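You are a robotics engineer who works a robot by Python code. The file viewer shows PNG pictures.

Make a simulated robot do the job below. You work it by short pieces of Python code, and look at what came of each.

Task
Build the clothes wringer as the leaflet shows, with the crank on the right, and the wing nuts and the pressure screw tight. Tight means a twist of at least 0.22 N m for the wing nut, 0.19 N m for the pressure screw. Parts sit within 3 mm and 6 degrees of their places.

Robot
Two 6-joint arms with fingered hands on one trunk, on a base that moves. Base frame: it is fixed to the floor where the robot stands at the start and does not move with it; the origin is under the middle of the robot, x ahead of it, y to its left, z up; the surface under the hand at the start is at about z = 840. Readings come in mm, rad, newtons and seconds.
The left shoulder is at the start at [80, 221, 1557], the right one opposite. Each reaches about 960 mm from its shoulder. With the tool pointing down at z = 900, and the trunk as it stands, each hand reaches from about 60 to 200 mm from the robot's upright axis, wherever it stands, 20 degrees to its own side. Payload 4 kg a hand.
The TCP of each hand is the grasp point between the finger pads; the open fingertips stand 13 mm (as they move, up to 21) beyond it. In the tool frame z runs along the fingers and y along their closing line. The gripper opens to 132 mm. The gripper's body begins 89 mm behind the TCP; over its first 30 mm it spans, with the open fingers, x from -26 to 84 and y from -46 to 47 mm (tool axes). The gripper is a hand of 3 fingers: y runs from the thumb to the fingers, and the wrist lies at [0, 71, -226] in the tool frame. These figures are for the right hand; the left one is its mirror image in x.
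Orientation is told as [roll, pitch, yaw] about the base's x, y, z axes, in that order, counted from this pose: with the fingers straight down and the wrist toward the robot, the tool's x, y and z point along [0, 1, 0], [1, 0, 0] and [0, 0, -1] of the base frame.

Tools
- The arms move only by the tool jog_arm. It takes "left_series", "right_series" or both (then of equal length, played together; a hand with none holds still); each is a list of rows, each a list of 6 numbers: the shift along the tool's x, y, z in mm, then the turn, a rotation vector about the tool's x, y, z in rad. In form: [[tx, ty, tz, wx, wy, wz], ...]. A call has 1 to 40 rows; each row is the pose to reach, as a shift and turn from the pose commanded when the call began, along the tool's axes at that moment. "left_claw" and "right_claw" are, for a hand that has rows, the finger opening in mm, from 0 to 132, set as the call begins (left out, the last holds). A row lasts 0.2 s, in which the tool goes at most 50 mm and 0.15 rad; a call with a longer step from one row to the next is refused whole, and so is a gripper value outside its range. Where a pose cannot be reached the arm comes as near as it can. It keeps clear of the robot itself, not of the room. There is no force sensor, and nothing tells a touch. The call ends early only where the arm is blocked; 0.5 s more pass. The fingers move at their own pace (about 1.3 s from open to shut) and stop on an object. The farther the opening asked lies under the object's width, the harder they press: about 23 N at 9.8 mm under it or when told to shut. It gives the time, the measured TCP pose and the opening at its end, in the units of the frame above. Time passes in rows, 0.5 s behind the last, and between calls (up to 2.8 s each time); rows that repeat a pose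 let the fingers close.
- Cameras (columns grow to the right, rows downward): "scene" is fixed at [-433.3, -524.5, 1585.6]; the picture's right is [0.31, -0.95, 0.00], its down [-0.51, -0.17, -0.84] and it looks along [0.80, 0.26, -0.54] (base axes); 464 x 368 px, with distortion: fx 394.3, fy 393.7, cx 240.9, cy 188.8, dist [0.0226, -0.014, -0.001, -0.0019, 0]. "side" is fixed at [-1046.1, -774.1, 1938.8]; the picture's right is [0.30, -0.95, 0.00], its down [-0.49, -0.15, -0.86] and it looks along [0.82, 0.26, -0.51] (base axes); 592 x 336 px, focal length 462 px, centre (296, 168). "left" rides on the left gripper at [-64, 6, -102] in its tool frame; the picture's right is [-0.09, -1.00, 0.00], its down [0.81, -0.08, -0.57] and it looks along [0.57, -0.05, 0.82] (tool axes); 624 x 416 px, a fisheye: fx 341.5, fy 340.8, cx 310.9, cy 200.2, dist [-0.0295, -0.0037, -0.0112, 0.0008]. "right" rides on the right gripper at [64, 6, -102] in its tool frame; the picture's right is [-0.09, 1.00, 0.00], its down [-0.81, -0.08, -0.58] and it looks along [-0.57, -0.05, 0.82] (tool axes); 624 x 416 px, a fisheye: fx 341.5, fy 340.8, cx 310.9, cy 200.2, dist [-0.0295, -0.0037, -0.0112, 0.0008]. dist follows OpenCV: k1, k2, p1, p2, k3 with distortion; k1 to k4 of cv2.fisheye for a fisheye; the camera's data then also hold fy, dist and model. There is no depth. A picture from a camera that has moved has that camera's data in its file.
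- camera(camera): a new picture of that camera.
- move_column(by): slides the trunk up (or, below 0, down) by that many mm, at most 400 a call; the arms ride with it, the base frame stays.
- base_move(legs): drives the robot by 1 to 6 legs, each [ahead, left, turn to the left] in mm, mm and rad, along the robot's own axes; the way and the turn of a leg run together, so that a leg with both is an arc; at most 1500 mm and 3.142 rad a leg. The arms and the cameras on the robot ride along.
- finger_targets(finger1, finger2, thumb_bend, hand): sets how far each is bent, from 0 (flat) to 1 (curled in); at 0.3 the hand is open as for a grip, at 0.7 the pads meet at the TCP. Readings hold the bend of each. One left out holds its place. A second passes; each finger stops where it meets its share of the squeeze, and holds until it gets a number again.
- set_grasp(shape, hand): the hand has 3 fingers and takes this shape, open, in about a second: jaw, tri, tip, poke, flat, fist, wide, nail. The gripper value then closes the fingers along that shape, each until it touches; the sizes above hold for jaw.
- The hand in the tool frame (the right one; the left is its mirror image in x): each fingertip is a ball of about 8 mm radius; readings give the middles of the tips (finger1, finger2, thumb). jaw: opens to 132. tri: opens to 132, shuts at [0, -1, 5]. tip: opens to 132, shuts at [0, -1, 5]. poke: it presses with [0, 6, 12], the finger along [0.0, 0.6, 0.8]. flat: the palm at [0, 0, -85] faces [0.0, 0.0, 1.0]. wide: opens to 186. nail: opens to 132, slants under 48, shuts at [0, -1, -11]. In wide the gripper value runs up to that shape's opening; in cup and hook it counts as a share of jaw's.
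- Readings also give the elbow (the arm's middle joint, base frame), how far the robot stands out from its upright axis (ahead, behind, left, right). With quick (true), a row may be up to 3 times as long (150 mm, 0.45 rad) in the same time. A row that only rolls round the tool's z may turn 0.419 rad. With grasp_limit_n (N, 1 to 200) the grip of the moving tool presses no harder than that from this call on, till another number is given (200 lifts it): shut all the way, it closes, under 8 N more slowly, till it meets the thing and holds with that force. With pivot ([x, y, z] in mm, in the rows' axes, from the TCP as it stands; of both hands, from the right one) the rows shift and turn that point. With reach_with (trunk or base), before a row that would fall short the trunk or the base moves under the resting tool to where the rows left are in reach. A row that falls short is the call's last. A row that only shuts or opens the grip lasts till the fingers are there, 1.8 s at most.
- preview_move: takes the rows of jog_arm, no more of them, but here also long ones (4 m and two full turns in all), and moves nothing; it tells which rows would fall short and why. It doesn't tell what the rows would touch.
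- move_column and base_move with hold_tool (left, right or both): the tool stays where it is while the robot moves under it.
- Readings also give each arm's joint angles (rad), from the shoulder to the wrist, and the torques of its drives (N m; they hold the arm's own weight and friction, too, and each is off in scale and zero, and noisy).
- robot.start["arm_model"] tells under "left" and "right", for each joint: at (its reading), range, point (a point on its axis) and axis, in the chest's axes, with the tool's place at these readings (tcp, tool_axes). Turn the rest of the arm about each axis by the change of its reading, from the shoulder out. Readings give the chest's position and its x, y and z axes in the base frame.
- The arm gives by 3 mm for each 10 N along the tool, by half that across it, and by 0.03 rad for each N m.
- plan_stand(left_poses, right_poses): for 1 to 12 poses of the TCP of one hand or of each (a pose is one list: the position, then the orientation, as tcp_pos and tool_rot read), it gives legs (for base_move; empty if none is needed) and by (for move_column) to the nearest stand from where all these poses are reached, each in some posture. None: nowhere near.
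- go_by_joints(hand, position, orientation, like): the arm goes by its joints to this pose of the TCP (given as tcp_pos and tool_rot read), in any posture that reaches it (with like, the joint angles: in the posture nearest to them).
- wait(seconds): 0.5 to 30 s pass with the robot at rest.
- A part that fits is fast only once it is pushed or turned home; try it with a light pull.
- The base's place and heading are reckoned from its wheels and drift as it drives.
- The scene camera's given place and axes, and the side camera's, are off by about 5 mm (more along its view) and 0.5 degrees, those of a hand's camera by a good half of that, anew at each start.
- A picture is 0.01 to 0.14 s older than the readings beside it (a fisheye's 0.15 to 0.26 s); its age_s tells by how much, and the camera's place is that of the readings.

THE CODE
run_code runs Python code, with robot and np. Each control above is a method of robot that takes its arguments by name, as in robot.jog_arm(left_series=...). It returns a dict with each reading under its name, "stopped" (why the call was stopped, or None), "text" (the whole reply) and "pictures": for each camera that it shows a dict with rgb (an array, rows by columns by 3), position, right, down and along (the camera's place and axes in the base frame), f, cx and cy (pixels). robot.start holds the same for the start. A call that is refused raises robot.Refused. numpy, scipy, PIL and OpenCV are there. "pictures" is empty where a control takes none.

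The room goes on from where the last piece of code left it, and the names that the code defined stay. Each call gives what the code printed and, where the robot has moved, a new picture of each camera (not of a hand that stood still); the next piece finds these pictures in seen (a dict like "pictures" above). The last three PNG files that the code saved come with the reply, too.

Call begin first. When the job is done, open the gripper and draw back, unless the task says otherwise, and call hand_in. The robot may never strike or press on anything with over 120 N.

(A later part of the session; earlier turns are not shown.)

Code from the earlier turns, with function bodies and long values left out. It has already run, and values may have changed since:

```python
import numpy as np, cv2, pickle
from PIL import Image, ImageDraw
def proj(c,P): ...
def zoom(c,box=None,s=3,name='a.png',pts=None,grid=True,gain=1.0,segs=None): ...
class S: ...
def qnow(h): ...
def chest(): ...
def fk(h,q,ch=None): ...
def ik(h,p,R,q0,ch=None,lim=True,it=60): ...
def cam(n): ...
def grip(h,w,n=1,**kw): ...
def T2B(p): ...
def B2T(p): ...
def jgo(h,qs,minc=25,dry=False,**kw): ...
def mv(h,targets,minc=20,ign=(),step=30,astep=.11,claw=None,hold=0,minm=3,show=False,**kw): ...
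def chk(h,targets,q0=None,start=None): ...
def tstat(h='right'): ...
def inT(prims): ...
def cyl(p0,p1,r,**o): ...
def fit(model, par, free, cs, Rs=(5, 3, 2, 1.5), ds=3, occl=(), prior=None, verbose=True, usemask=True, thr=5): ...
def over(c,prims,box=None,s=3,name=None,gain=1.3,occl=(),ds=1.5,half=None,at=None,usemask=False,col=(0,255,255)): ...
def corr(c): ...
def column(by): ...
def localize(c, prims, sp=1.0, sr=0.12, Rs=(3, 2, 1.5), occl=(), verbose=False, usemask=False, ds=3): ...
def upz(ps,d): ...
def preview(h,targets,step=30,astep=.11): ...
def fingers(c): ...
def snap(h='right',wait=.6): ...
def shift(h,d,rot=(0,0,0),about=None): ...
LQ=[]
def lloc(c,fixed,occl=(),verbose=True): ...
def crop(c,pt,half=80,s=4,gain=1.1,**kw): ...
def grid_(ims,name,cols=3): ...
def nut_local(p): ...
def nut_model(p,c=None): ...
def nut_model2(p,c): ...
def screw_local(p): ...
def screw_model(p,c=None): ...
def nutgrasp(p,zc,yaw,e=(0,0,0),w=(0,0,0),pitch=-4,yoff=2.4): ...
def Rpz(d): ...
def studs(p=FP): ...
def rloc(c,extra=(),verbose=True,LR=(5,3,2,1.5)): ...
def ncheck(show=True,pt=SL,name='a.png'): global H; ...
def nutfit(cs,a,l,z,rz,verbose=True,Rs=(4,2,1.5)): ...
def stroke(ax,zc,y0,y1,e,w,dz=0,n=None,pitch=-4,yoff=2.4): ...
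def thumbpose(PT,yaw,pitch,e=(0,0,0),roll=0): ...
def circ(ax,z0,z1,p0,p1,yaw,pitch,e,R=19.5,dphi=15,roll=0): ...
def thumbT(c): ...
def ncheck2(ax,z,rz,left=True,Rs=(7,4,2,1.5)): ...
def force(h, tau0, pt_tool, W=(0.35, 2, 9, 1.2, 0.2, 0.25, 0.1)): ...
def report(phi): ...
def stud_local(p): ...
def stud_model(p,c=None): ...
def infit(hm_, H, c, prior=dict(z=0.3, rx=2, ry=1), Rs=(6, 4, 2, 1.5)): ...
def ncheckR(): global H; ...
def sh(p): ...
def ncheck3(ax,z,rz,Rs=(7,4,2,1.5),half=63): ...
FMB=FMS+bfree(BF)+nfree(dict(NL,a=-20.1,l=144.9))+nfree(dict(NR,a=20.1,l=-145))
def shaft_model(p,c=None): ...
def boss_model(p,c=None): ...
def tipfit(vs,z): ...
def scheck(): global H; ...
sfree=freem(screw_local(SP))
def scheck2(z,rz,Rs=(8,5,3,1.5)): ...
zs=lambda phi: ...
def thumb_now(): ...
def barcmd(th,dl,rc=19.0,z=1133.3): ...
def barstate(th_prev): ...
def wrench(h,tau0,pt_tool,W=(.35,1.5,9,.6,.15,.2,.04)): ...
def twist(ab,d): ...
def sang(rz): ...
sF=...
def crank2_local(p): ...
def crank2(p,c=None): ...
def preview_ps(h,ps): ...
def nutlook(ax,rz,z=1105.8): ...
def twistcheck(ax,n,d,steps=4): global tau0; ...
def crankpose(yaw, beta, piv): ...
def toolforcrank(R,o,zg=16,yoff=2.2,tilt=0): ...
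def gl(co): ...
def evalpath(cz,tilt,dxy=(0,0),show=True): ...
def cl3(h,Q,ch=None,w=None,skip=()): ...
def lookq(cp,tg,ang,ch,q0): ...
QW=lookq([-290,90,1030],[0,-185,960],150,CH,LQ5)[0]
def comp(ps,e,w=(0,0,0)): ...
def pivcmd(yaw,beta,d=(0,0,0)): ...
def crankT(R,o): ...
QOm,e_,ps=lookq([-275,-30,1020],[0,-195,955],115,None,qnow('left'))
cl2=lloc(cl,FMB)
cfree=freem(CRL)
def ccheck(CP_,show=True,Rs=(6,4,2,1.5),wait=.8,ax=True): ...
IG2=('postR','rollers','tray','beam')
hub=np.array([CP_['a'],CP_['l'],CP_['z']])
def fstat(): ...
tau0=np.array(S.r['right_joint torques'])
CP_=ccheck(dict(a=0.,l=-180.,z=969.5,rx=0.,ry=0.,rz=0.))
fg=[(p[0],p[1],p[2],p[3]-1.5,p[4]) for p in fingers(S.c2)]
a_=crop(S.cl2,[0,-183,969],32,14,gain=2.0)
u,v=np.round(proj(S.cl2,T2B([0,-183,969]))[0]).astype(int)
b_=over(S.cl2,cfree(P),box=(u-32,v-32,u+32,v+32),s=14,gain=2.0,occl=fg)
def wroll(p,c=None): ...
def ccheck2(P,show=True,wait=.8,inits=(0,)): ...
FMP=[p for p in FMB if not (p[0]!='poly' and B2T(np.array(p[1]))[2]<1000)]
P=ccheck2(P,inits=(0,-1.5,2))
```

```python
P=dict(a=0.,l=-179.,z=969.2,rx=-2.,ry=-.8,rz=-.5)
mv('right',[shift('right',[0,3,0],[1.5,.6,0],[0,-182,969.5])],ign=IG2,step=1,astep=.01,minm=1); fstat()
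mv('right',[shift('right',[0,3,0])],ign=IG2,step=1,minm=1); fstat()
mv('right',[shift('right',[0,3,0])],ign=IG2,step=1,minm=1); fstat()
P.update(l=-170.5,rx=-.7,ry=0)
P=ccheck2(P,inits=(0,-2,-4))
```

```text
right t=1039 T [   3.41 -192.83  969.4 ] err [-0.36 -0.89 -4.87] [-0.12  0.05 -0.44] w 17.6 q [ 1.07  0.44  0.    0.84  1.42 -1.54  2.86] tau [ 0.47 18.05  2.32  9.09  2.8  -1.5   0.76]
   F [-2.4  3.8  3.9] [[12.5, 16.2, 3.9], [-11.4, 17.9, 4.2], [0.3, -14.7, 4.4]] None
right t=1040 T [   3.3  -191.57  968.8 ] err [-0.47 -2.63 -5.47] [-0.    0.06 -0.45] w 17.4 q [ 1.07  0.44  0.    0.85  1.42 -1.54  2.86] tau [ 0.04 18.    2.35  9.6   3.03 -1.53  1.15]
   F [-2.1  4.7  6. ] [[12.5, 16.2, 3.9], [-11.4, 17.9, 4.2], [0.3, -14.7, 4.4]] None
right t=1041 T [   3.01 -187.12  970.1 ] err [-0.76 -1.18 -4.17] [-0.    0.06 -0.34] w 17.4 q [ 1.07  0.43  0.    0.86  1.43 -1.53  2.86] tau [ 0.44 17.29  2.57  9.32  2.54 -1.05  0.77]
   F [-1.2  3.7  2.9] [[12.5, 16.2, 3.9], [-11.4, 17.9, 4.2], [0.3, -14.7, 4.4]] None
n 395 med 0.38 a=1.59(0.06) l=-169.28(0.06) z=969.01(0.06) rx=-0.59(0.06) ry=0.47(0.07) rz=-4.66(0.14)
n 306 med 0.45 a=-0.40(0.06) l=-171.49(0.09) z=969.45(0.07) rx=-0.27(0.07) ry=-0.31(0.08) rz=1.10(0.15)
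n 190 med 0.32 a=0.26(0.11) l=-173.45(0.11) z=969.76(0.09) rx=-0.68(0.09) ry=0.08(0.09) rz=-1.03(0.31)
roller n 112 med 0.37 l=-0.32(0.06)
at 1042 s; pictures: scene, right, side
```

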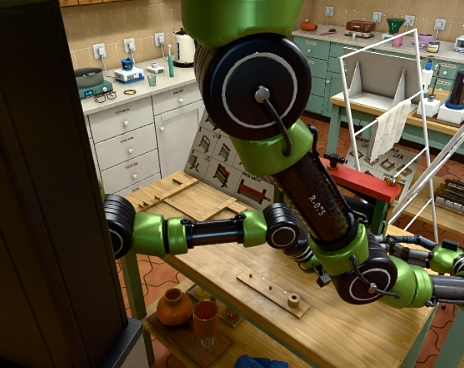

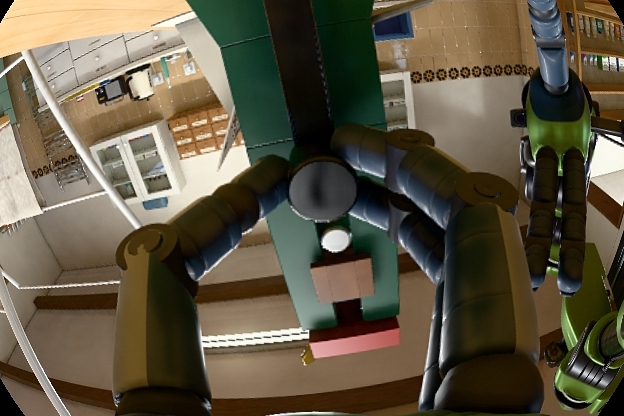

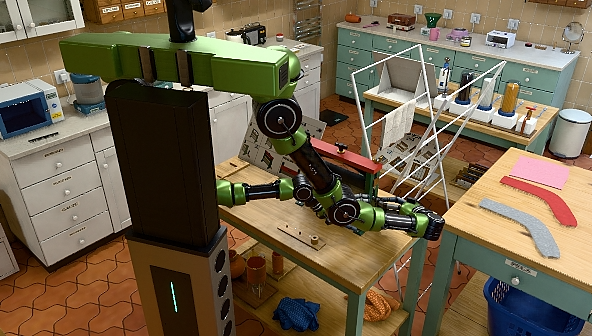

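```python
def ccheck3(P,show=True,wait=.8,inits=(0,),new=True,free=('l','rx','ry'),held=True):
    if new:
        cl=corr(snap('left',wait)); c=corr(snap('right',.5)); cr=cfree(P)
        S.cl2=localize(cl,FMP,sp=2.,sr=.2,Rs=(5,3,2,1.5),verbose=False,ds=2,occl=fingers(cl)+fingers(c)+cr)
        S.c2=localize(c,FMP,sp=1.5,sr=.15,Rs=(5,3,2,1.5),verbose=False,ds=2,occl=fingers(c)+cr)
    cl2,c2=S.cl2,S.c2; fg=[(p[0],p[1],p[2],p[3]-1.5,p[4]) for p in fingers(c2)]; out=[]
    for d in inits:
        Q=dict(P); Q['l']+=d
        out.append(fit(cfree,Q,list(free),[cl2,c2],Rs=(3,2,1.5),ds=1,occl=fg+FMB,usemask=False))
    P=out[0]
    print('roller',end=' '); fit(wroll,dict(l=0.,z=969.5),['l'],[cl2],Rs=(4,2,1.5),ds=1,occl=fingers(cl2)+[p for p in FMB if p[0]=='poly'],usemask=False)
    if show:
        u,v=np.round(proj(cl2,T2B([0,-175,955]))[0]).astype(int)
        over(cl2,cfree(P)+FMB,box=(u-60,v-70,u+120,v+90),s=6,gain=1.7,occl=fg,name='a.png')
    return P
P=dict(a=0.,l=-170.,z=969.4,rx=-.4,ry=0.,rz=0.)
P=ccheck3(P,new=False,inits=(0,-1.5,1.5))
```

```text
n 377 med 0.39 l=-168.36(0.06) rx=-0.58(0.06) ry=0.33(0.05)
n 325 med 0.44 l=-169.93(0.08) rx=-0.94(0.06) ry=-0.26(0.04)
n 372 med 0.37 l=-168.36(0.06) rx=-0.58(0.06) ry=0.30(0.05)
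roller n 112 med 0.37 l=-0.32(0.06)
at 1042 s; pictures: a.png
```

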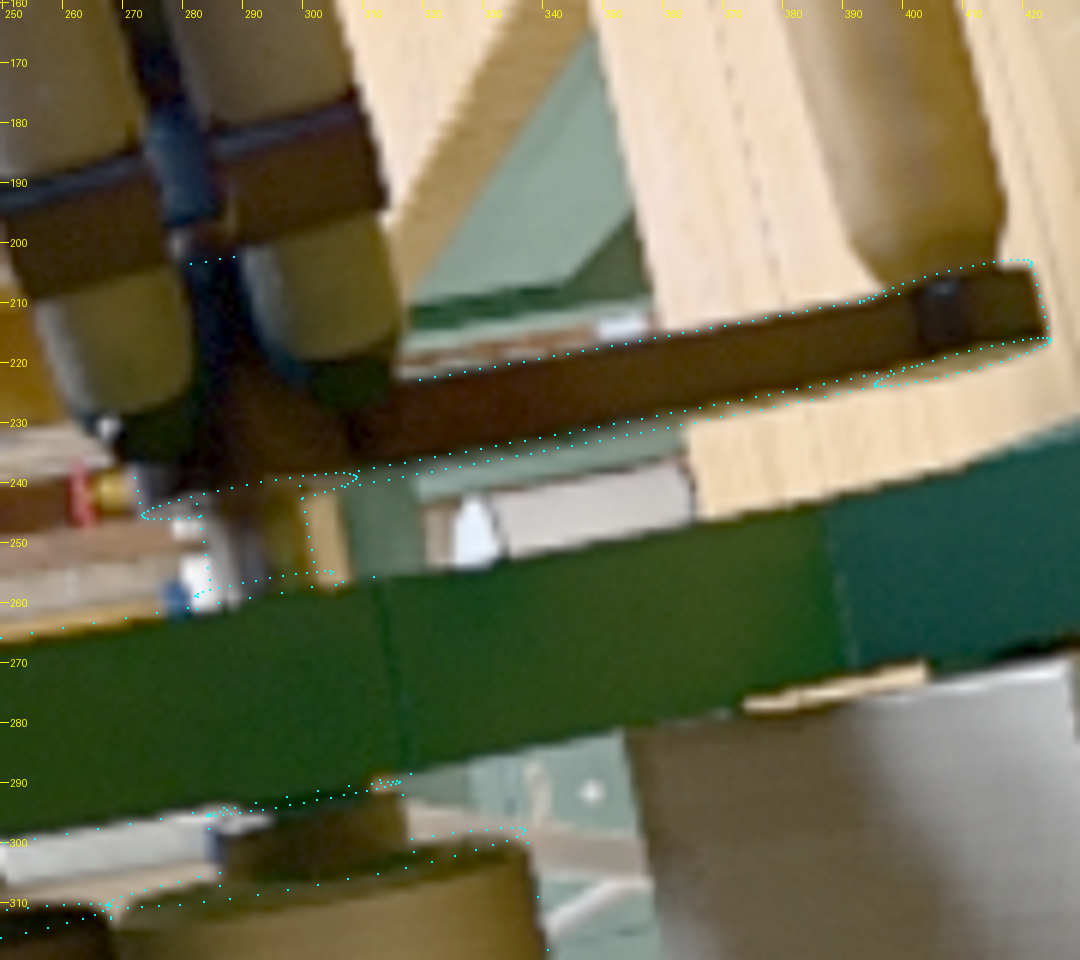

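```python
for i in range(3):
    mv('right',[shift('right',[0,2,-.2 if i<2 else 0])],ign=IG2,step=1,minm=1); fstat()
    if force('right',tau0,np.array([0,0,15.]))[1]>18: break
P['l']=-166.5
P=ccheck3(P,inits=(0,-1.5,1.5,3))
```

```text
right t=1043 T [   2.38 -185.65  970.1 ] err [-1.39 -1.71 -3.97] [-0.    0.06 -0.34] w 17.4 q [ 1.06  0.43  0.    0.87  1.43 -1.53  2.87] tau [ 0.99 17.02  2.4   9.48  2.47 -1.09  0.73]
   F [-1.7  2.6  2.8] [[12.5, 16.2, 3.9], [-11.4, 17.9, 4.2], [0.3, -14.7, 4.4]] None
right t=1044 T [   3.36 -184.14  969.5 ] err [-0.41 -2.2  -4.37] [-0.    0.06 -0.34] w 17.4 q [ 1.06  0.42  0.    0.87  1.43 -1.53  2.87] tau [ 0.57 16.85  2.32  9.14  2.46 -1.13  0.71]
   F [-1.6  3.5  2.6] [[12.5, 16.2, 3.9], [-11.4, 17.9, 4.2], [0.3, -14.7, 4.4]] None
right t=1044 T [   3.29 -182.97  968.  ] err [-0.48 -3.03 -5.87] [-0.    0.06 -0.45] w 17.4 q [ 1.06  0.42  0.    0.88  1.43 -1.52  2.87] tau [-0.08 16.76  2.48  9.25  2.54 -1.02  0.74]
   F [-0.8  4.8  2.6] [[12.5, 16.2, 3.9], [-11.4, 17.9, 4.2], [0.3, -14.7, 4.4]] None
n 381 med 0.5 l=-164.90(0.06) rx=-0.18(0.06) ry=0.53(0.05)
n 342 med 0.5 l=-166.76(0.09) rx=-0.05(0.07) ry=0.25(0.05)
n 376 med 0.44 l=-164.91(0.06) rx=0.00(0.06) ry=0.36(0.05)
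n 379 med 0.44 l=-164.89(0.06) rx=-0.02(0.06) ry=0.36(0.05)
roller n 112 med 0.49 l=-0.22(0.07)
at 1046 s; pictures: scene, right, side, a.png
```

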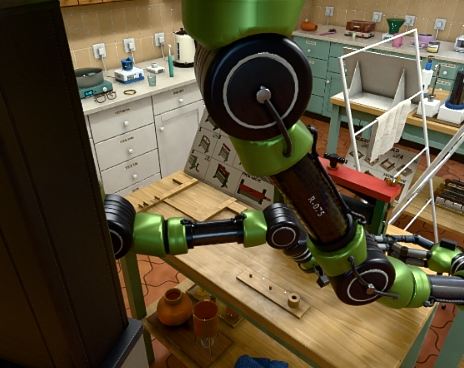

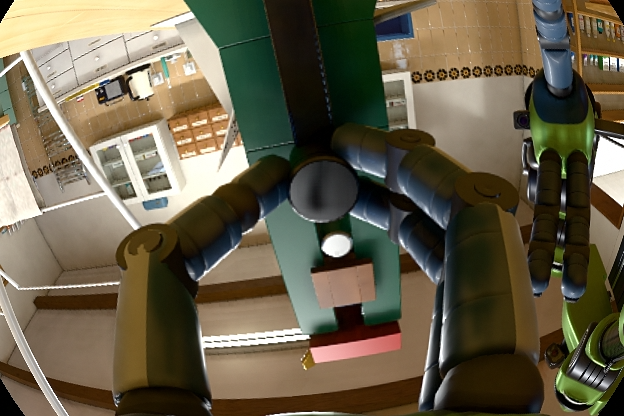

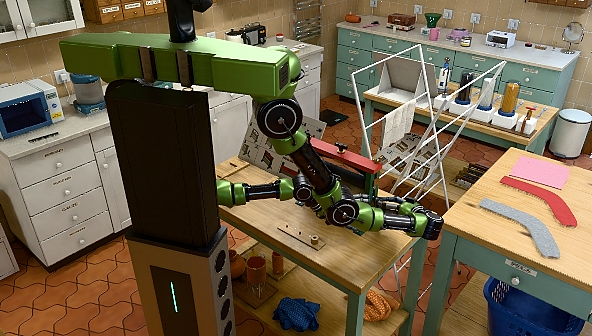

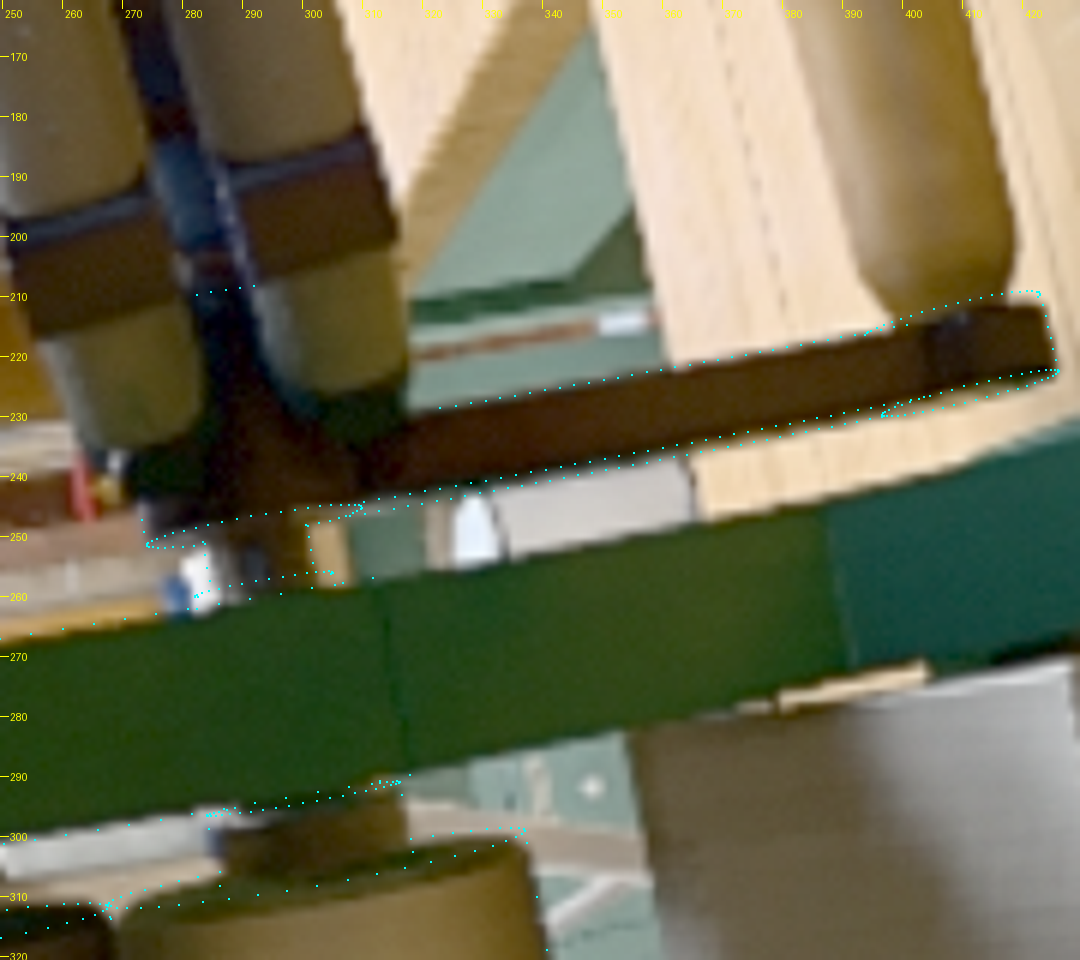

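```python
for i in range(4):
    mv('right',[shift('right',[0,2,0])],ign=IG2,step=1,minm=1,minc=5); fstat()
    if force('right',tau0,np.array([0,0,15.]))[1]>18: break
P['l']=-164
P=ccheck3(P,inits=(0,-1.5,1.5,3))
```

```text
right t=1046 T [   3.42 -183.02  968.7 ] err [-0.35 -5.08 -5.17] [-0.   -0.   -0.57] w 17.5 q [ 1.06  0.41  0.    0.89  1.43 -1.52  2.88] tau [-3.35 14.62  2.35  8.8   2.77 -2.03  0.98]
   F [-2.6 12.1  4.2] [[12.5, 16.2, 3.9], [-11.4, 17.9, 4.2], [0.3, -14.7, 4.4]] None
right t=1047 T [   3.38 -182.17  969.  ] err [-0.39 -6.23 -4.87] [-0.12 -0.   -0.55] w 18.0 q [ 1.06  0.41  0.    0.89  1.43 -1.52  2.88] tau [-5.04 14.34  2.24  8.76  2.99 -2.33  1.08]
   F [-2.5 15.7  4.9] [[12.5, 16.2, 3.9], [-11.4, 17.9, 4.2], [-0.1, -15.1, 3.6]] None
right t=1048 T [   2.48 -182.12  968.2 ] err [-1.29 -8.18 -5.67] [-0.12 -0.   -0.55] w 18.5 q [ 1.05  0.41  0.    0.9   1.43 -1.52  2.88] tau [-6.53 13.69  2.36  9.11  3.43 -2.28  1.32]
   F [-1.2 18.7  6.4] [[12.1, 15.2, 3.5], [-11.4, 17.9, 4.2], [-0.1, -15.1, 3.6]] None
n 330 med 0.5 l=-164.89(0.06) rx=0.16(0.06) ry=0.60(0.06)
n 329 med 0.49 l=-164.95(0.06) rx=0.20(0.06) ry=0.59(0.06)
n 331 med 0.66 l=-164.37(0.08) rx=-0.14(0.07) ry=0.61(0.06)
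n 277 med 0.46 l=-162.15(0.08) rx=-1.31(0.07) ry=0.63(0.06)
roller n 83 med 0.59 l=-0.52(0.07)
at 1049 s; pictures: scene, side, a.png
```

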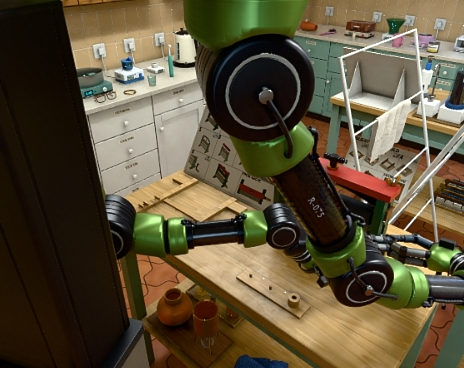

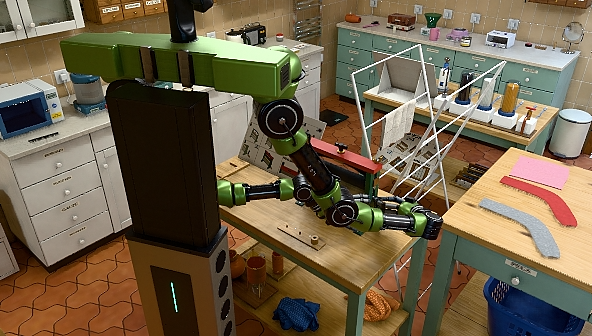

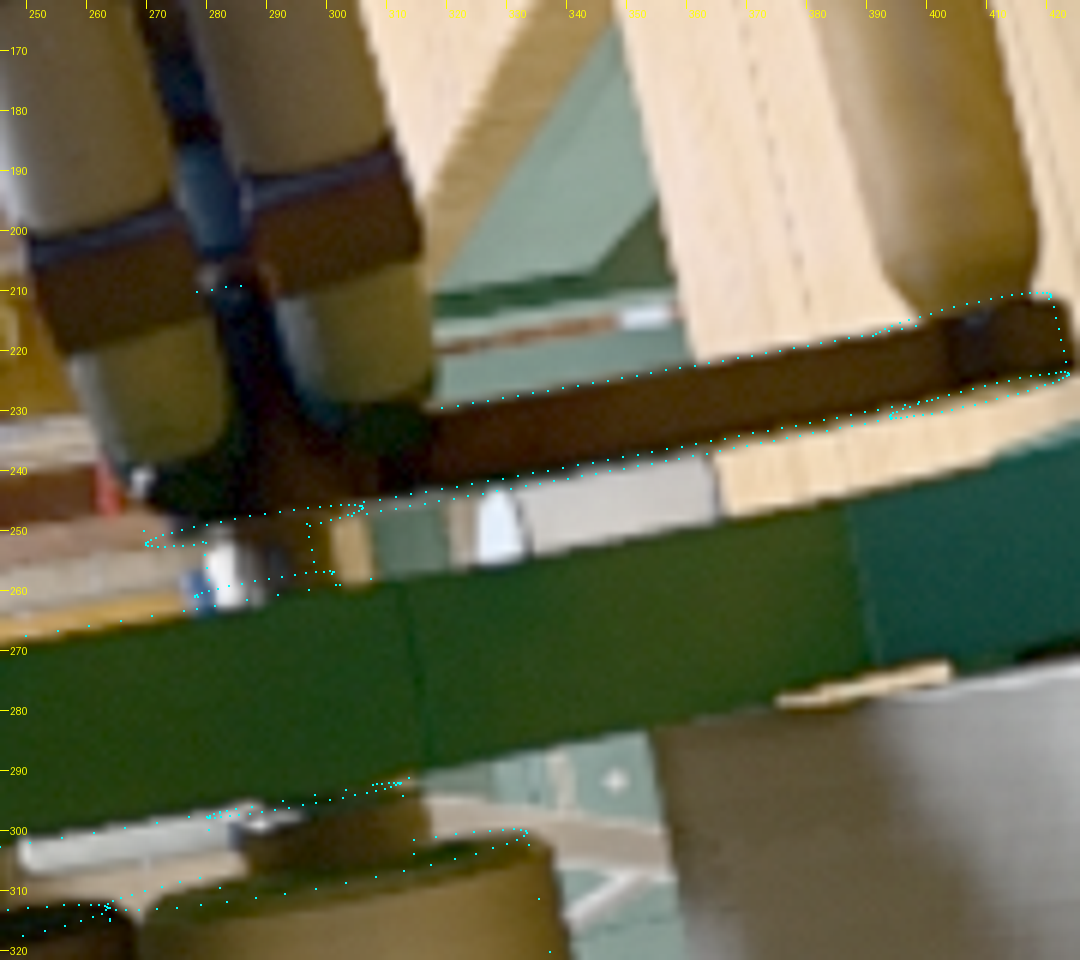

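```python
mv('right',[shift('right',[0,-6,-.4])],ign=IG2,step=1.5,minm=1,minc=5); fstat()
for i in range(3):
    mv('right',[shift('right',[0,-1.7,0])],ign=IG2,step=1,minm=1,minc=5); fstat()
    if force('right',tau0,np.array([0,0,15.]))[1]<-8: break
FMP=[p for p in FMB if not (p[0]!='poly' and B2T(np.array(p[1]))[2]<1000)]+inT([cyl([0,-124,969.5],[0,124,969.5],23.9,rims=())])
P['l']=-165
P=ccheck3(P,inits=(0,-1.5,-3))
```

```text
right t=1050 T [   3.23 -182.34  968.1 ] err [-0.54 -2.4  -5.37] [-0.    0.06 -0.34] w 19.8 q [ 1.06  0.42  0.    0.88  1.43 -1.52  2.88] tau [-1.16 16.28  2.43  8.84  2.71 -2.06  0.76]
   F [-3.8  7.5  3.8] [[11.9, 16.4, 3.9], [-12.1, 17.9, 5.3], [-0.1, -15.1, 3.6]] None
right t=1051 T [   3.21 -182.79  968.  ] err [-0.56 -1.15 -5.47] [-0.    0.06 -0.34] w 19.1 q [ 1.06  0.42  0.    0.87  1.43 -1.52  2.87] tau [ 0.22 16.33  2.27  9.18  2.4  -1.31  0.69]
   F [-2.2  4.3  2.4] [[11.9, 16.4, 3.9], [-12.1, 17.9, 5.3], [-0.1, -15.1, 3.6]] None
right t=1052 T [   3.82 -182.19  968.4 ] err [ 0.05  1.15 -5.07] [ 0.23  0.01 -0.3 ] w 19.0 q [ 1.06  0.43  0.    0.87  1.43 -1.53  2.87] tau [ 1.88 18.74  2.41  9.48  2.54 -0.8   0.55]
   F [-0.9  0.5  2.1] [[11.9, 16.4, 3.9], [-12.1, 17.9, 5.3], [-0.1, -15.1, 3.6]] None
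right t=1052 T [   3.72 -182.46  968.4 ] err [-0.05  2.58 -5.07] [ 0.17  0.06 -0.35] w 19.1 q [ 1.06  0.43  0.    0.86  1.43 -1.53  2.87] tau [ 3.09 18.85  2.58  9.53  2.35 -0.71  0.53]
   F [-1.4 -2.   1.9] [[11.9, 16.4, 3.9], [-12.1, 17.9, 5.3], [-0.1, -15.1, 3.6]] None
n 375 med 0.51 l=-164.85(0.06) rx=0.14(0.06) ry=0.62(0.05)
n 369 med 0.5 l=-164.98(0.06) rx=0.16(0.06) ry=0.70(0.05)
n 348 med 0.47 l=-165.82(0.07) rx=-0.31(0.06) ry=0.67(0.05)
roller n 116 med 0.44 l=0.32(0.06)
at 1053 s; pictures: scene, side, a.png
```

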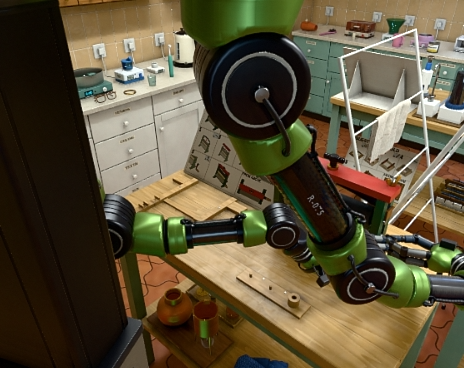

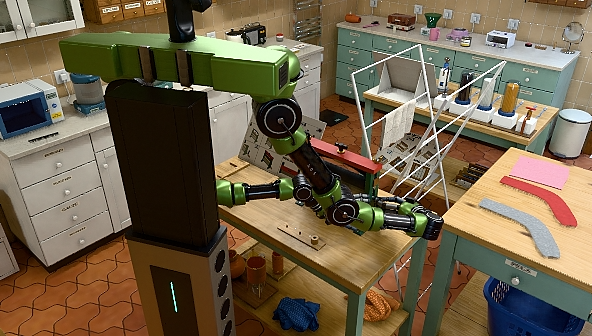

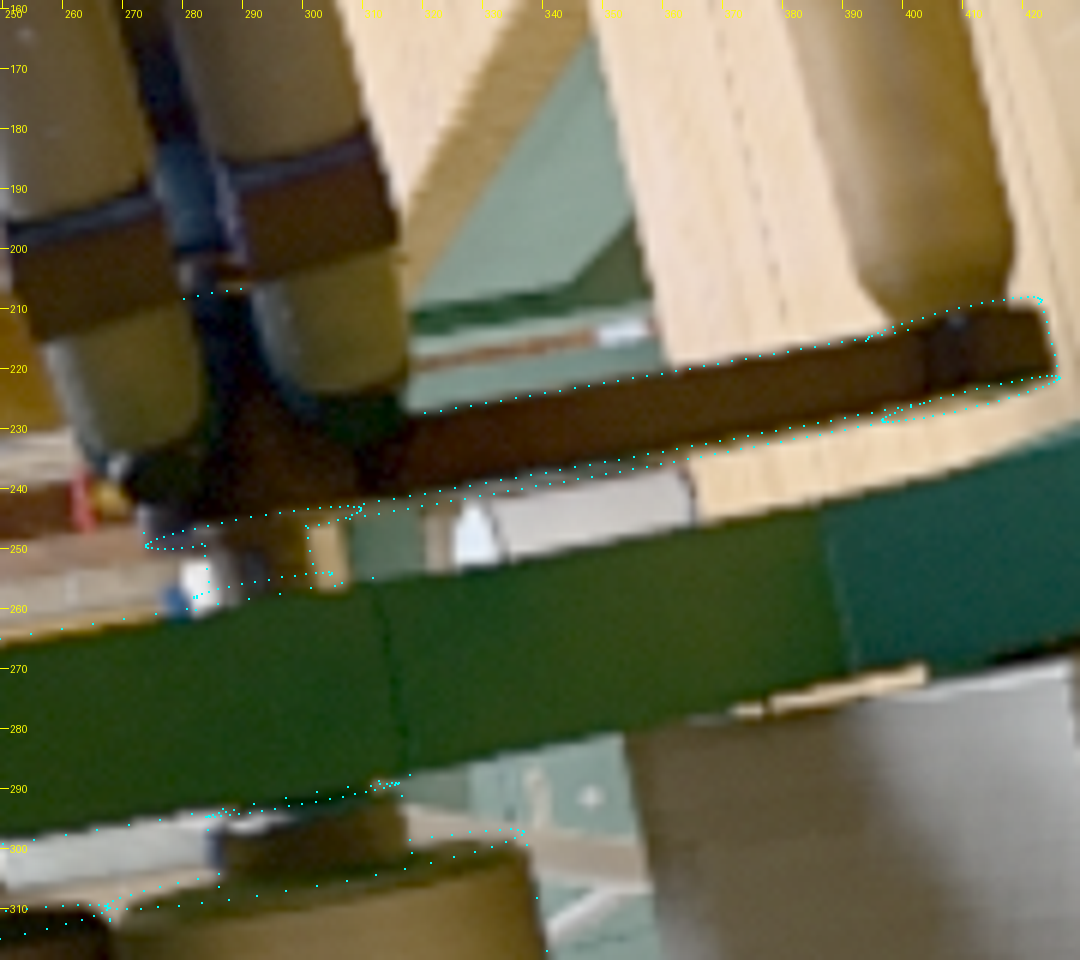

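```python
for i in range(2):
    mv('right',[shift('right',[0,-1.5,0])],ign=IG2,step=1,minm=1,minc=5); fstat()
    if force('right',tau0,np.array([0,0,15.]))[1]<-8: break
P=ccheck3(P,inits=(0,-1.5,-3))
```

```text
right t=1054 T [   3.56 -182.85  968.4 ] err [-0.21  3.69 -5.07] [ 0.17  0.06 -0.35] w 18.7 q [ 1.06  0.43  0.    0.86  1.43 -1.53  2.87] tau [ 5.59 20.19  2.4   9.73  2.14 -0.49  0.34]
   F [-2.1 -7.3  1.1] [[11.9, 16.4, 3.9], [-12.1, 17.9, 5.3], [-0.1, -15.1, 3.6]] None
right t=1054 T [   4.38 -182.72  968.2 ] err [ 0.61  5.32 -5.27] [ 0.17  0.06 -0.35] w 18.9 q [ 1.06  0.43  0.    0.85  1.43 -1.53  2.86] tau [ 6.37 19.95  2.2  10.09  1.94 -0.48  0.32]
   F [-2.8 -8.9  0.8] [[11.9, 16.4, 3.9], [-12.1, 17.9, 5.3], [-0.1, -15.1, 3.6]] None
n 368 med 0.57 l=-164.80(0.07) rx=-0.16(0.06) ry=0.64(0.05)
n 371 med 0.57 l=-164.81(0.07) rx=-0.16(0.06) ry=0.68(0.05)
n 354 med 0.54 l=-165.11(0.07) rx=-0.49(0.06) ry=0.72(0.05)
roller n 116 med 0.53 l=0.57(0.07)
at 1056 s; pictures: scene, side, a.png
```

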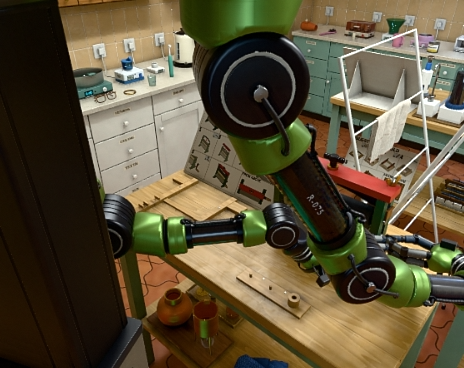

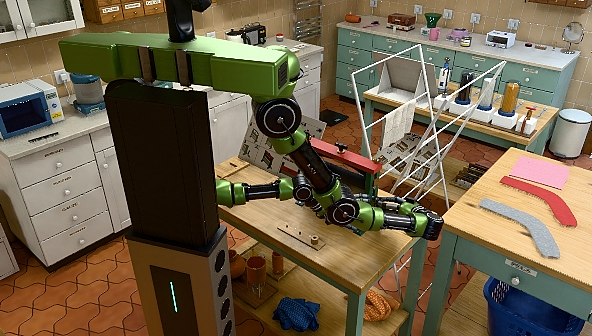

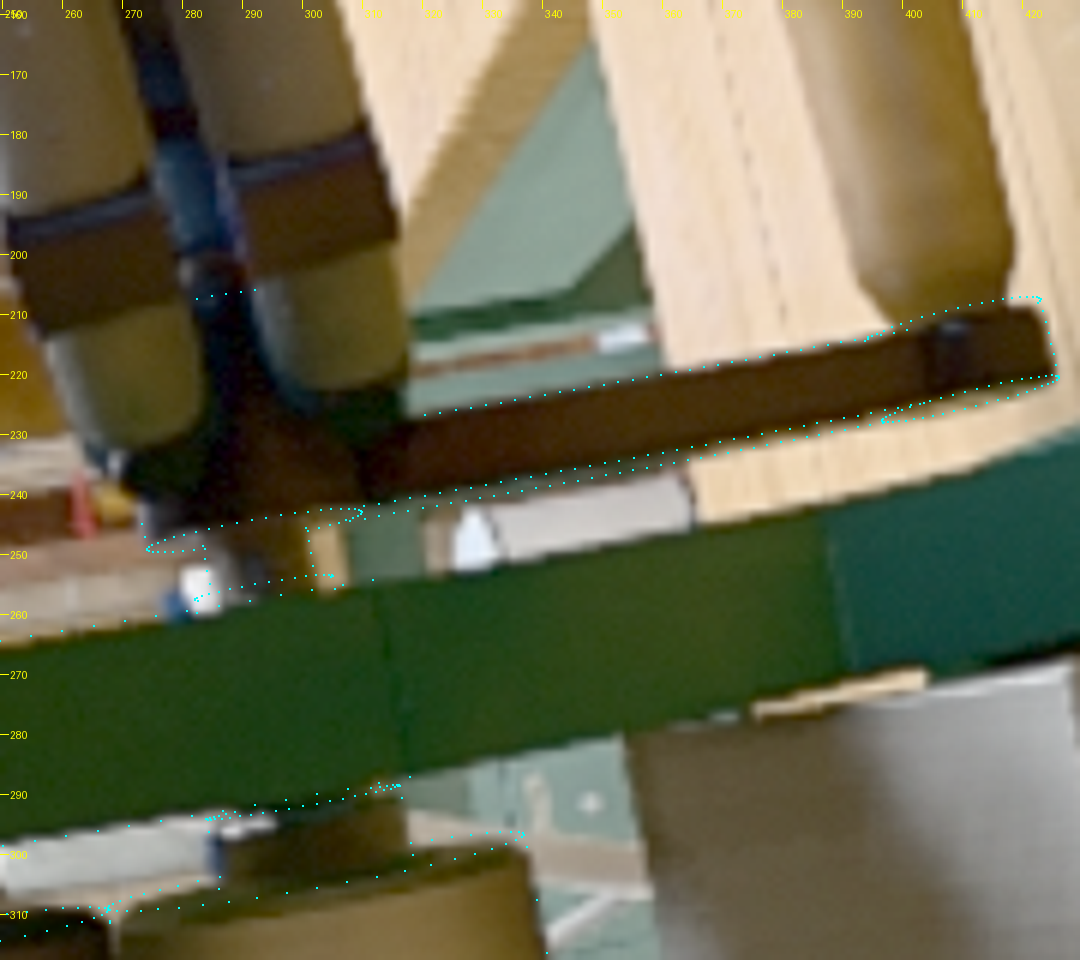

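```python
mv('right',[shift('right',[0,4.5,0])],ign=IG2,step=1.5,minm=1,minc=5); fstat()
grip('right',50); tstat('right')
t2=[shift('right',[0,-25,3]),shift('right',[-3,-50,8])]
chk('right',t2)
mv('right',t2,ign=IG2,step=8,minm=1,minc=5); tstat('right'); print(S.r['stopped'])
P=ccheck3(P,inits=(0,-1.5),free=('a','l','z','rx','ry'))
```

```text
right t=1057 T [   4.16 -182.48  968.2 ] err [ 0.39  1.06 -5.27] [-0.   -0.   -0.51] w 18.7 q [ 1.06  0.42  0.    0.87  1.43 -1.53  2.87] tau [ 4.08 18.45  2.35  9.75  2.07 -0.76  0.49]
   F [-2.5 -4.   1.4] [[12.0, 15.0, 4.2], [-12.1, 17.9, 5.3], [-0.1, -15.1, 3.6]] None
width 49.2 bend [0.55, 0.55, 0.55]
right t=1058 T [   3.41 -183.25  970.  ] err [-0.36  0.3  -3.47] [-0.   -0.   -0.39] w 49.2 q [ 1.06  0.43  0.    0.87  1.43 -1.53  2.87] tau [ 1.77 17.16  2.32  9.13  1.66 -0.22  0.23]
[   3.77 -208.54  976.47] [ 1.09  0.5   0.    0.77  1.41 -1.56  2.84] lim 16 rollers 8
[   0.77 -233.54  981.47] [ 1.13  0.55  0.    0.69  1.4  -1.59  2.81] lim 19 rollers 34
right t=1060 T [  -1.27 -232.88  975.8 ] err [-2.04  0.66 -5.67] [-0.   -0.   -0.39] w 49.7 q [ 1.14  0.54  0.    0.7   1.41 -1.59  2.81] tau [ 2.29 19.5   2.18  8.46  1.56 -0.42  0.09]
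None
n 510 med 0.46 a=0.28(0.04) l=-165.11(0.05) z=968.86(0.05) rx=0.00(0.05) ry=0.17(0.08)
n 509 med 0.45 a=0.25(0.04) l=-165.14(0.05) z=968.85(0.05) rx=0.02(0.05) ry=0.16(0.08)
roller n 113 med 0.43 l=0.17(0.07)
at 1062 s; pictures: scene, right, side, a.png
```

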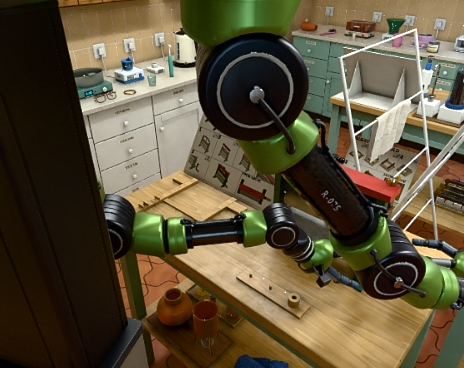

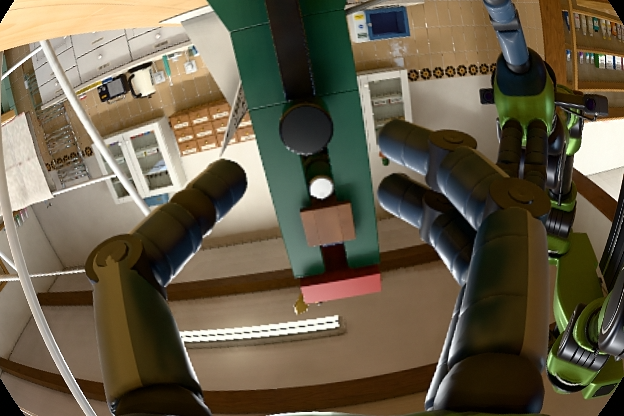

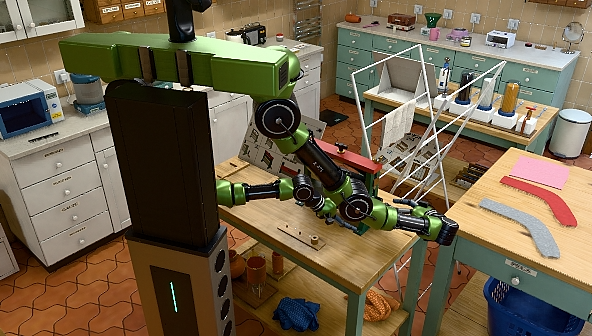

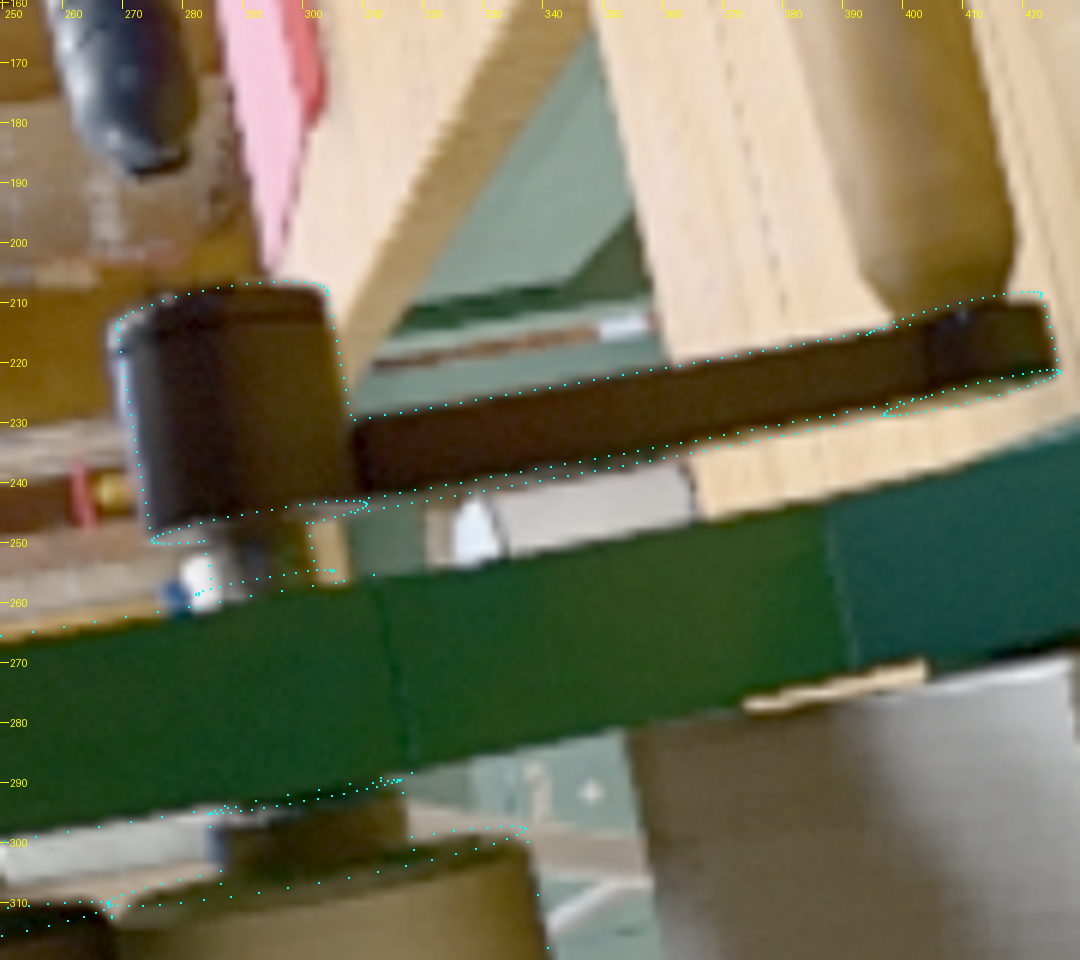

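```python
S.obs['crank']=([-14,-250,866],[14,-164,893]); S.obs['crankarm']=([-14,-191,866],[14,-164,983])
jgo('left',[QOm,QW]); print(S.r['stopped'])
t3=[shift('right',[-15,-12,40]),shift('right',[-100,-25,80])]
chk('right',t3)
preview('right',t3)
```

```text
{'table': 56, 'parts': 214, 'postL': 132, 'postR': 77, 'tray': 48, 'rollers': 81, 'rack': 395, 'table2': 411, 'beam': 86, 'nutL': 158, 'nutR': 118, 'knob': 165, 'holder': 50, 'crank': 106, 'crankarm': 106, 'leaf': 256, 'other': 63, 'lim': 60}
None
[ -14.23 -245.54 1021.47] [ 1.16  0.47  0.    0.94  1.4  -1.65  2.98] lim 2 crankarm 38
[ -99.23 -258.54 1061.47] [ 1.3   0.3   0.    1.33  1.43 -1.82  3.17] lim -16 rollers 48
right hand would fall short: row 4, 5, 6 (row 4: joint 6 at its end (1 is at the shoulder); short by 25.0 mm and 0.0 rad; another posture of the arm reaches the last pose; with reach_with the robot looks for a place from which the rows are in reach)
at 1065 s; pictures: scene, left, side
```

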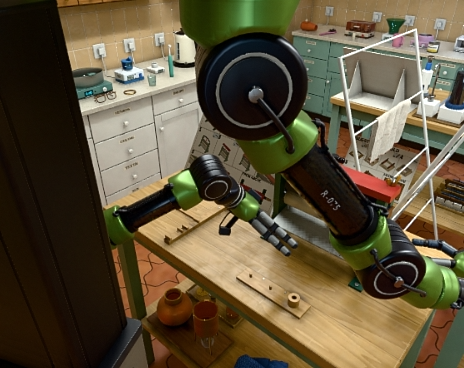

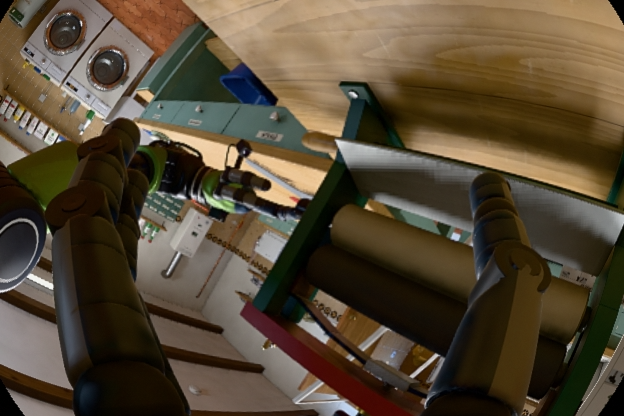

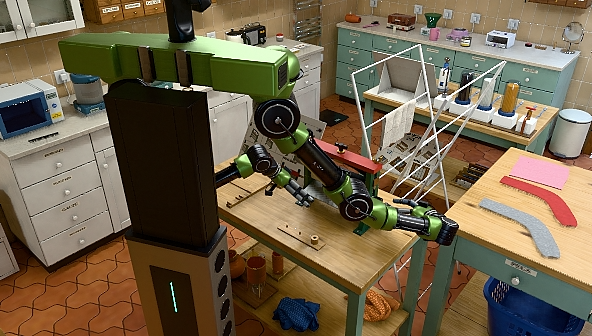

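```python
t3=[shift('right',[-15,-10,15]),shift('right',[-90,-22,20],[0,-8,0])]
chk('right',t3)
t3b=[shift('right',[-15,-10,15]),shift('right',[-90,-22,20],[0,8,0])]
chk('right',t3b)
CH2=(np.r_[chest()[0][:2],1570.],chest()[1])
for t in (t3,t3b):
    q=ik('right',*t[-1],qnow('right'))[0]; print(cl3('right',[q],None,50),cl3('right',[q],CH2,50))
print(cl3('left',[qnow('left')],CH2,132))
```

```text
[ -14.23 -243.54  996.47] [ 1.16  0.5   0.    0.82  1.4  -1.63  2.89] lim 11 crankarm 39
[ -89.23 -255.54 1001.47] [ 1.29  0.34  0.    1.07  1.47 -1.78  2.86] lim 11 crankarm 43
[ -14.23 -243.54  996.47] [ 1.16  0.5   0.    0.82  1.4  -1.63  2.89] lim 11 crankarm 39
[ -89.23 -255.54 1001.47] [ 1.28  0.34  0.    1.12  1.3  -1.78  3.09] lim -8 crankarm 43
[('lim', 14), ('rollers', 62), ('crankarm', 66), ('postR', 89)] [('lim', 14), ('rollers', 70), ('beam', 80), ('postR', 89)]
[('lim', 0), ('rollers', 64), ('crankarm', 65), ('postR', 90)] [('lim', 0), ('rollers', 67), ('beam', 82), ('postR', 90)]
[('lim', 61), ('nutL', 120), ('beam', 122), ('rollers', 127)]
at 1065 s; pictures: none, as the robot has not moved
```

```python
mv('right',t3,step=15); print(S.r['stopped'])
column(110); print(S.r['stopped']); tstat('right'); tstat('left')
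cl=corr(snap('left',.8))
Image.fromarray(np.ascontiguousarray(cl['rgb'][::-1,::-1])).resize((1248,832),Image.LANCZOS).save('a.png')
```

```text
None
chest [-79.5, -170.9, 1567.0]
None
right t=1070 T [ -90.59 -253.1  1107.4 ] err [-1.36  2.44 -4.07] [ 0.22 -0.02 -0.15] w 49.8 q [ 1.3   0.33  0.    1.08  1.47 -1.78  2.85] tau [ 1.81 15.99  2.29  8.52  1.63 -0.08  0.17]
left t=1070 T [-203.97    4.02 1112.2 ] err [ 2.45 -1.03 -2.56] [0.19 0.05 0.16] w 132.1 q [-0.95 -0.    0.    1.96 -0.26 -1.3  -1.32] tau [ 0.12  9.43  1.    8.79 -0.12  0.47  0.04]
at 1070 s; pictures: scene, right, left, side, a.png
```

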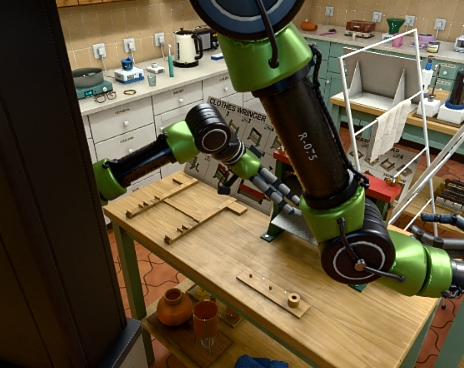

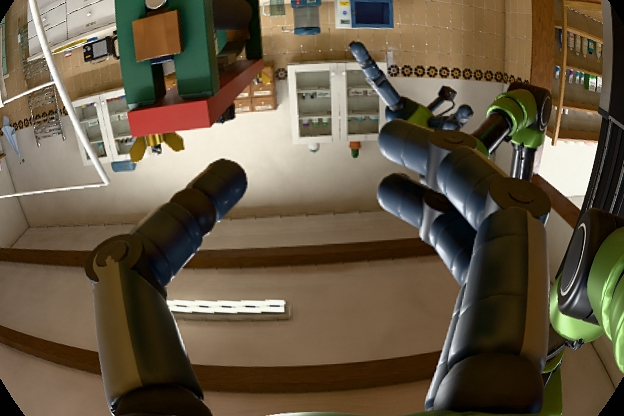

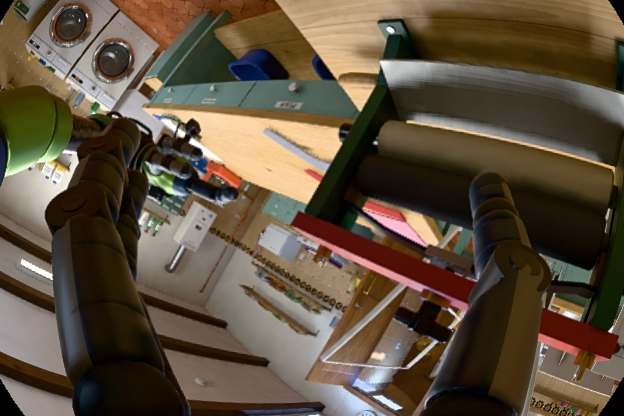

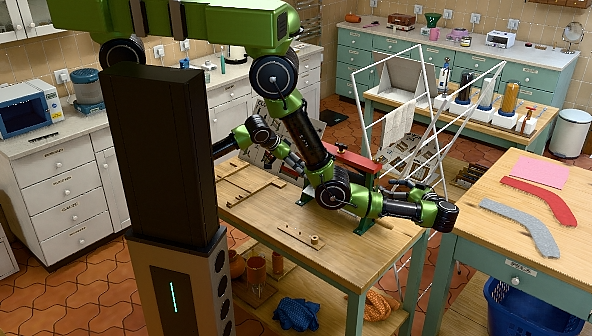

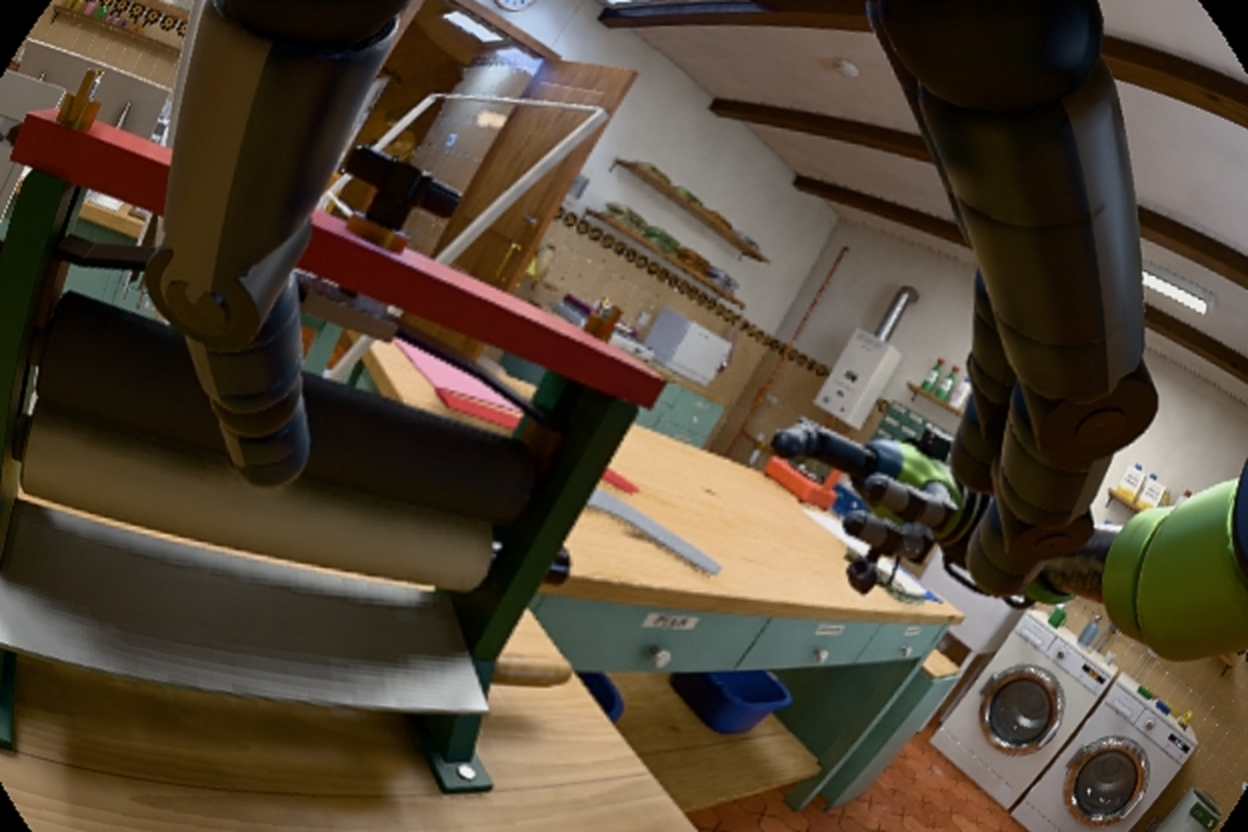

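```python
qa=np.array([1.3,0.05,0,1.6,1.05,-1.7,2.5]); qb=np.array([1.1,-0.38,0,2.25,0.65,-1.74,1.6])
print(B2T(fk('right',qa)[0]),B2T(fk('right',qb)[0]))
jgo('right',[qa,qb],dry=True)
jgo('left',[LQ[4]],dry=True)
print(sF)
```

```text
[-147.77 -250.48 1025.77] [-223.33 -226.53 1041.58]
{'table': 147, 'parts': 447, 'postL': 329, 'postR': 87, 'tray': 133, 'rollers': 66, 'rack': 312, 'table2': 361, 'beam': 80, 'nutL': 315, 'nutR': 94, 'knob': 208, 'holder': 181, 'crank': 157, 'crankarm': 104, 'leaf': 460, 'other': 98, 'lim': 19}
{'table': 191, 'parts': 198, 'postL': 94, 'postR': 211, 'tray': 125, 'rollers': 102, 'rack': 416, 'table2': 608, 'beam': 106, 'nutL': 102, 'nutR': 234, 'knob': 142, 'holder': 177, 'crank': 318, 'crankarm': 276, 'leaf': 231, 'other': 162, 'lim': 62}
{'a': -0.34724729625832984, 'l': -0.1745419945606701, 'z': 1141.7435038033639, 'rx': 0, 'ry': 0, 'rz': -1436.442855684288}
at 1070 s; pictures: none, as the robot has not moved
```

```python
jgo('left',[LQ[4]]); print(S.r['stopped'])
jgo('right',[qa,qb]); print(S.r['stopped'])
cl=corr(snap('left',.8)); cl2=lloc(cl,FMP)
full=FMB+sfree(sF)+cfree(P)
im=over(cl2,full,box=(140,10,560,400),s=3.2,gain=1.5,occl=fingers(cl)); im.rotate(180).save('a.png')
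cs_=cam('scene'); zoom(cs_,(240,120,464,340),5,'b.png',grid=False)
```

```text
{'table': 191, 'parts': 198, 'postL': 94, 'postR': 211, 'tray': 125, 'rollers': 102, 'rack': 416, 'table2': 608, 'beam': 106, 'nutL': 102, 'nutR': 234, 'knob': 142, 'holder': 177, 'crank': 318, 'crankarm': 276, 'leaf': 231, 'other': 162, 'lim': 62}
None
{'table': 147, 'parts': 447, 'postL': 329, 'postR': 87, 'tray': 133, 'rollers': 66, 'rack': 313, 'table2': 362, 'beam': 80, 'nutL': 314, 'nutR': 94, 'knob': 209, 'holder': 181, 'crank': 159, 'crankarm': 105, 'leaf': 460, 'other': 137, 'lim': 19}
None
n 1473 med 0.45 x=-0.54(0.20) y=0.44(0.16) z=-0.83(0.22) rx=0.13(0.02) ry=-0.00(0.05) rz=-0.00(0.04)
at 1078 s; pictures: scene, right, left, side, a.png, b.png
```

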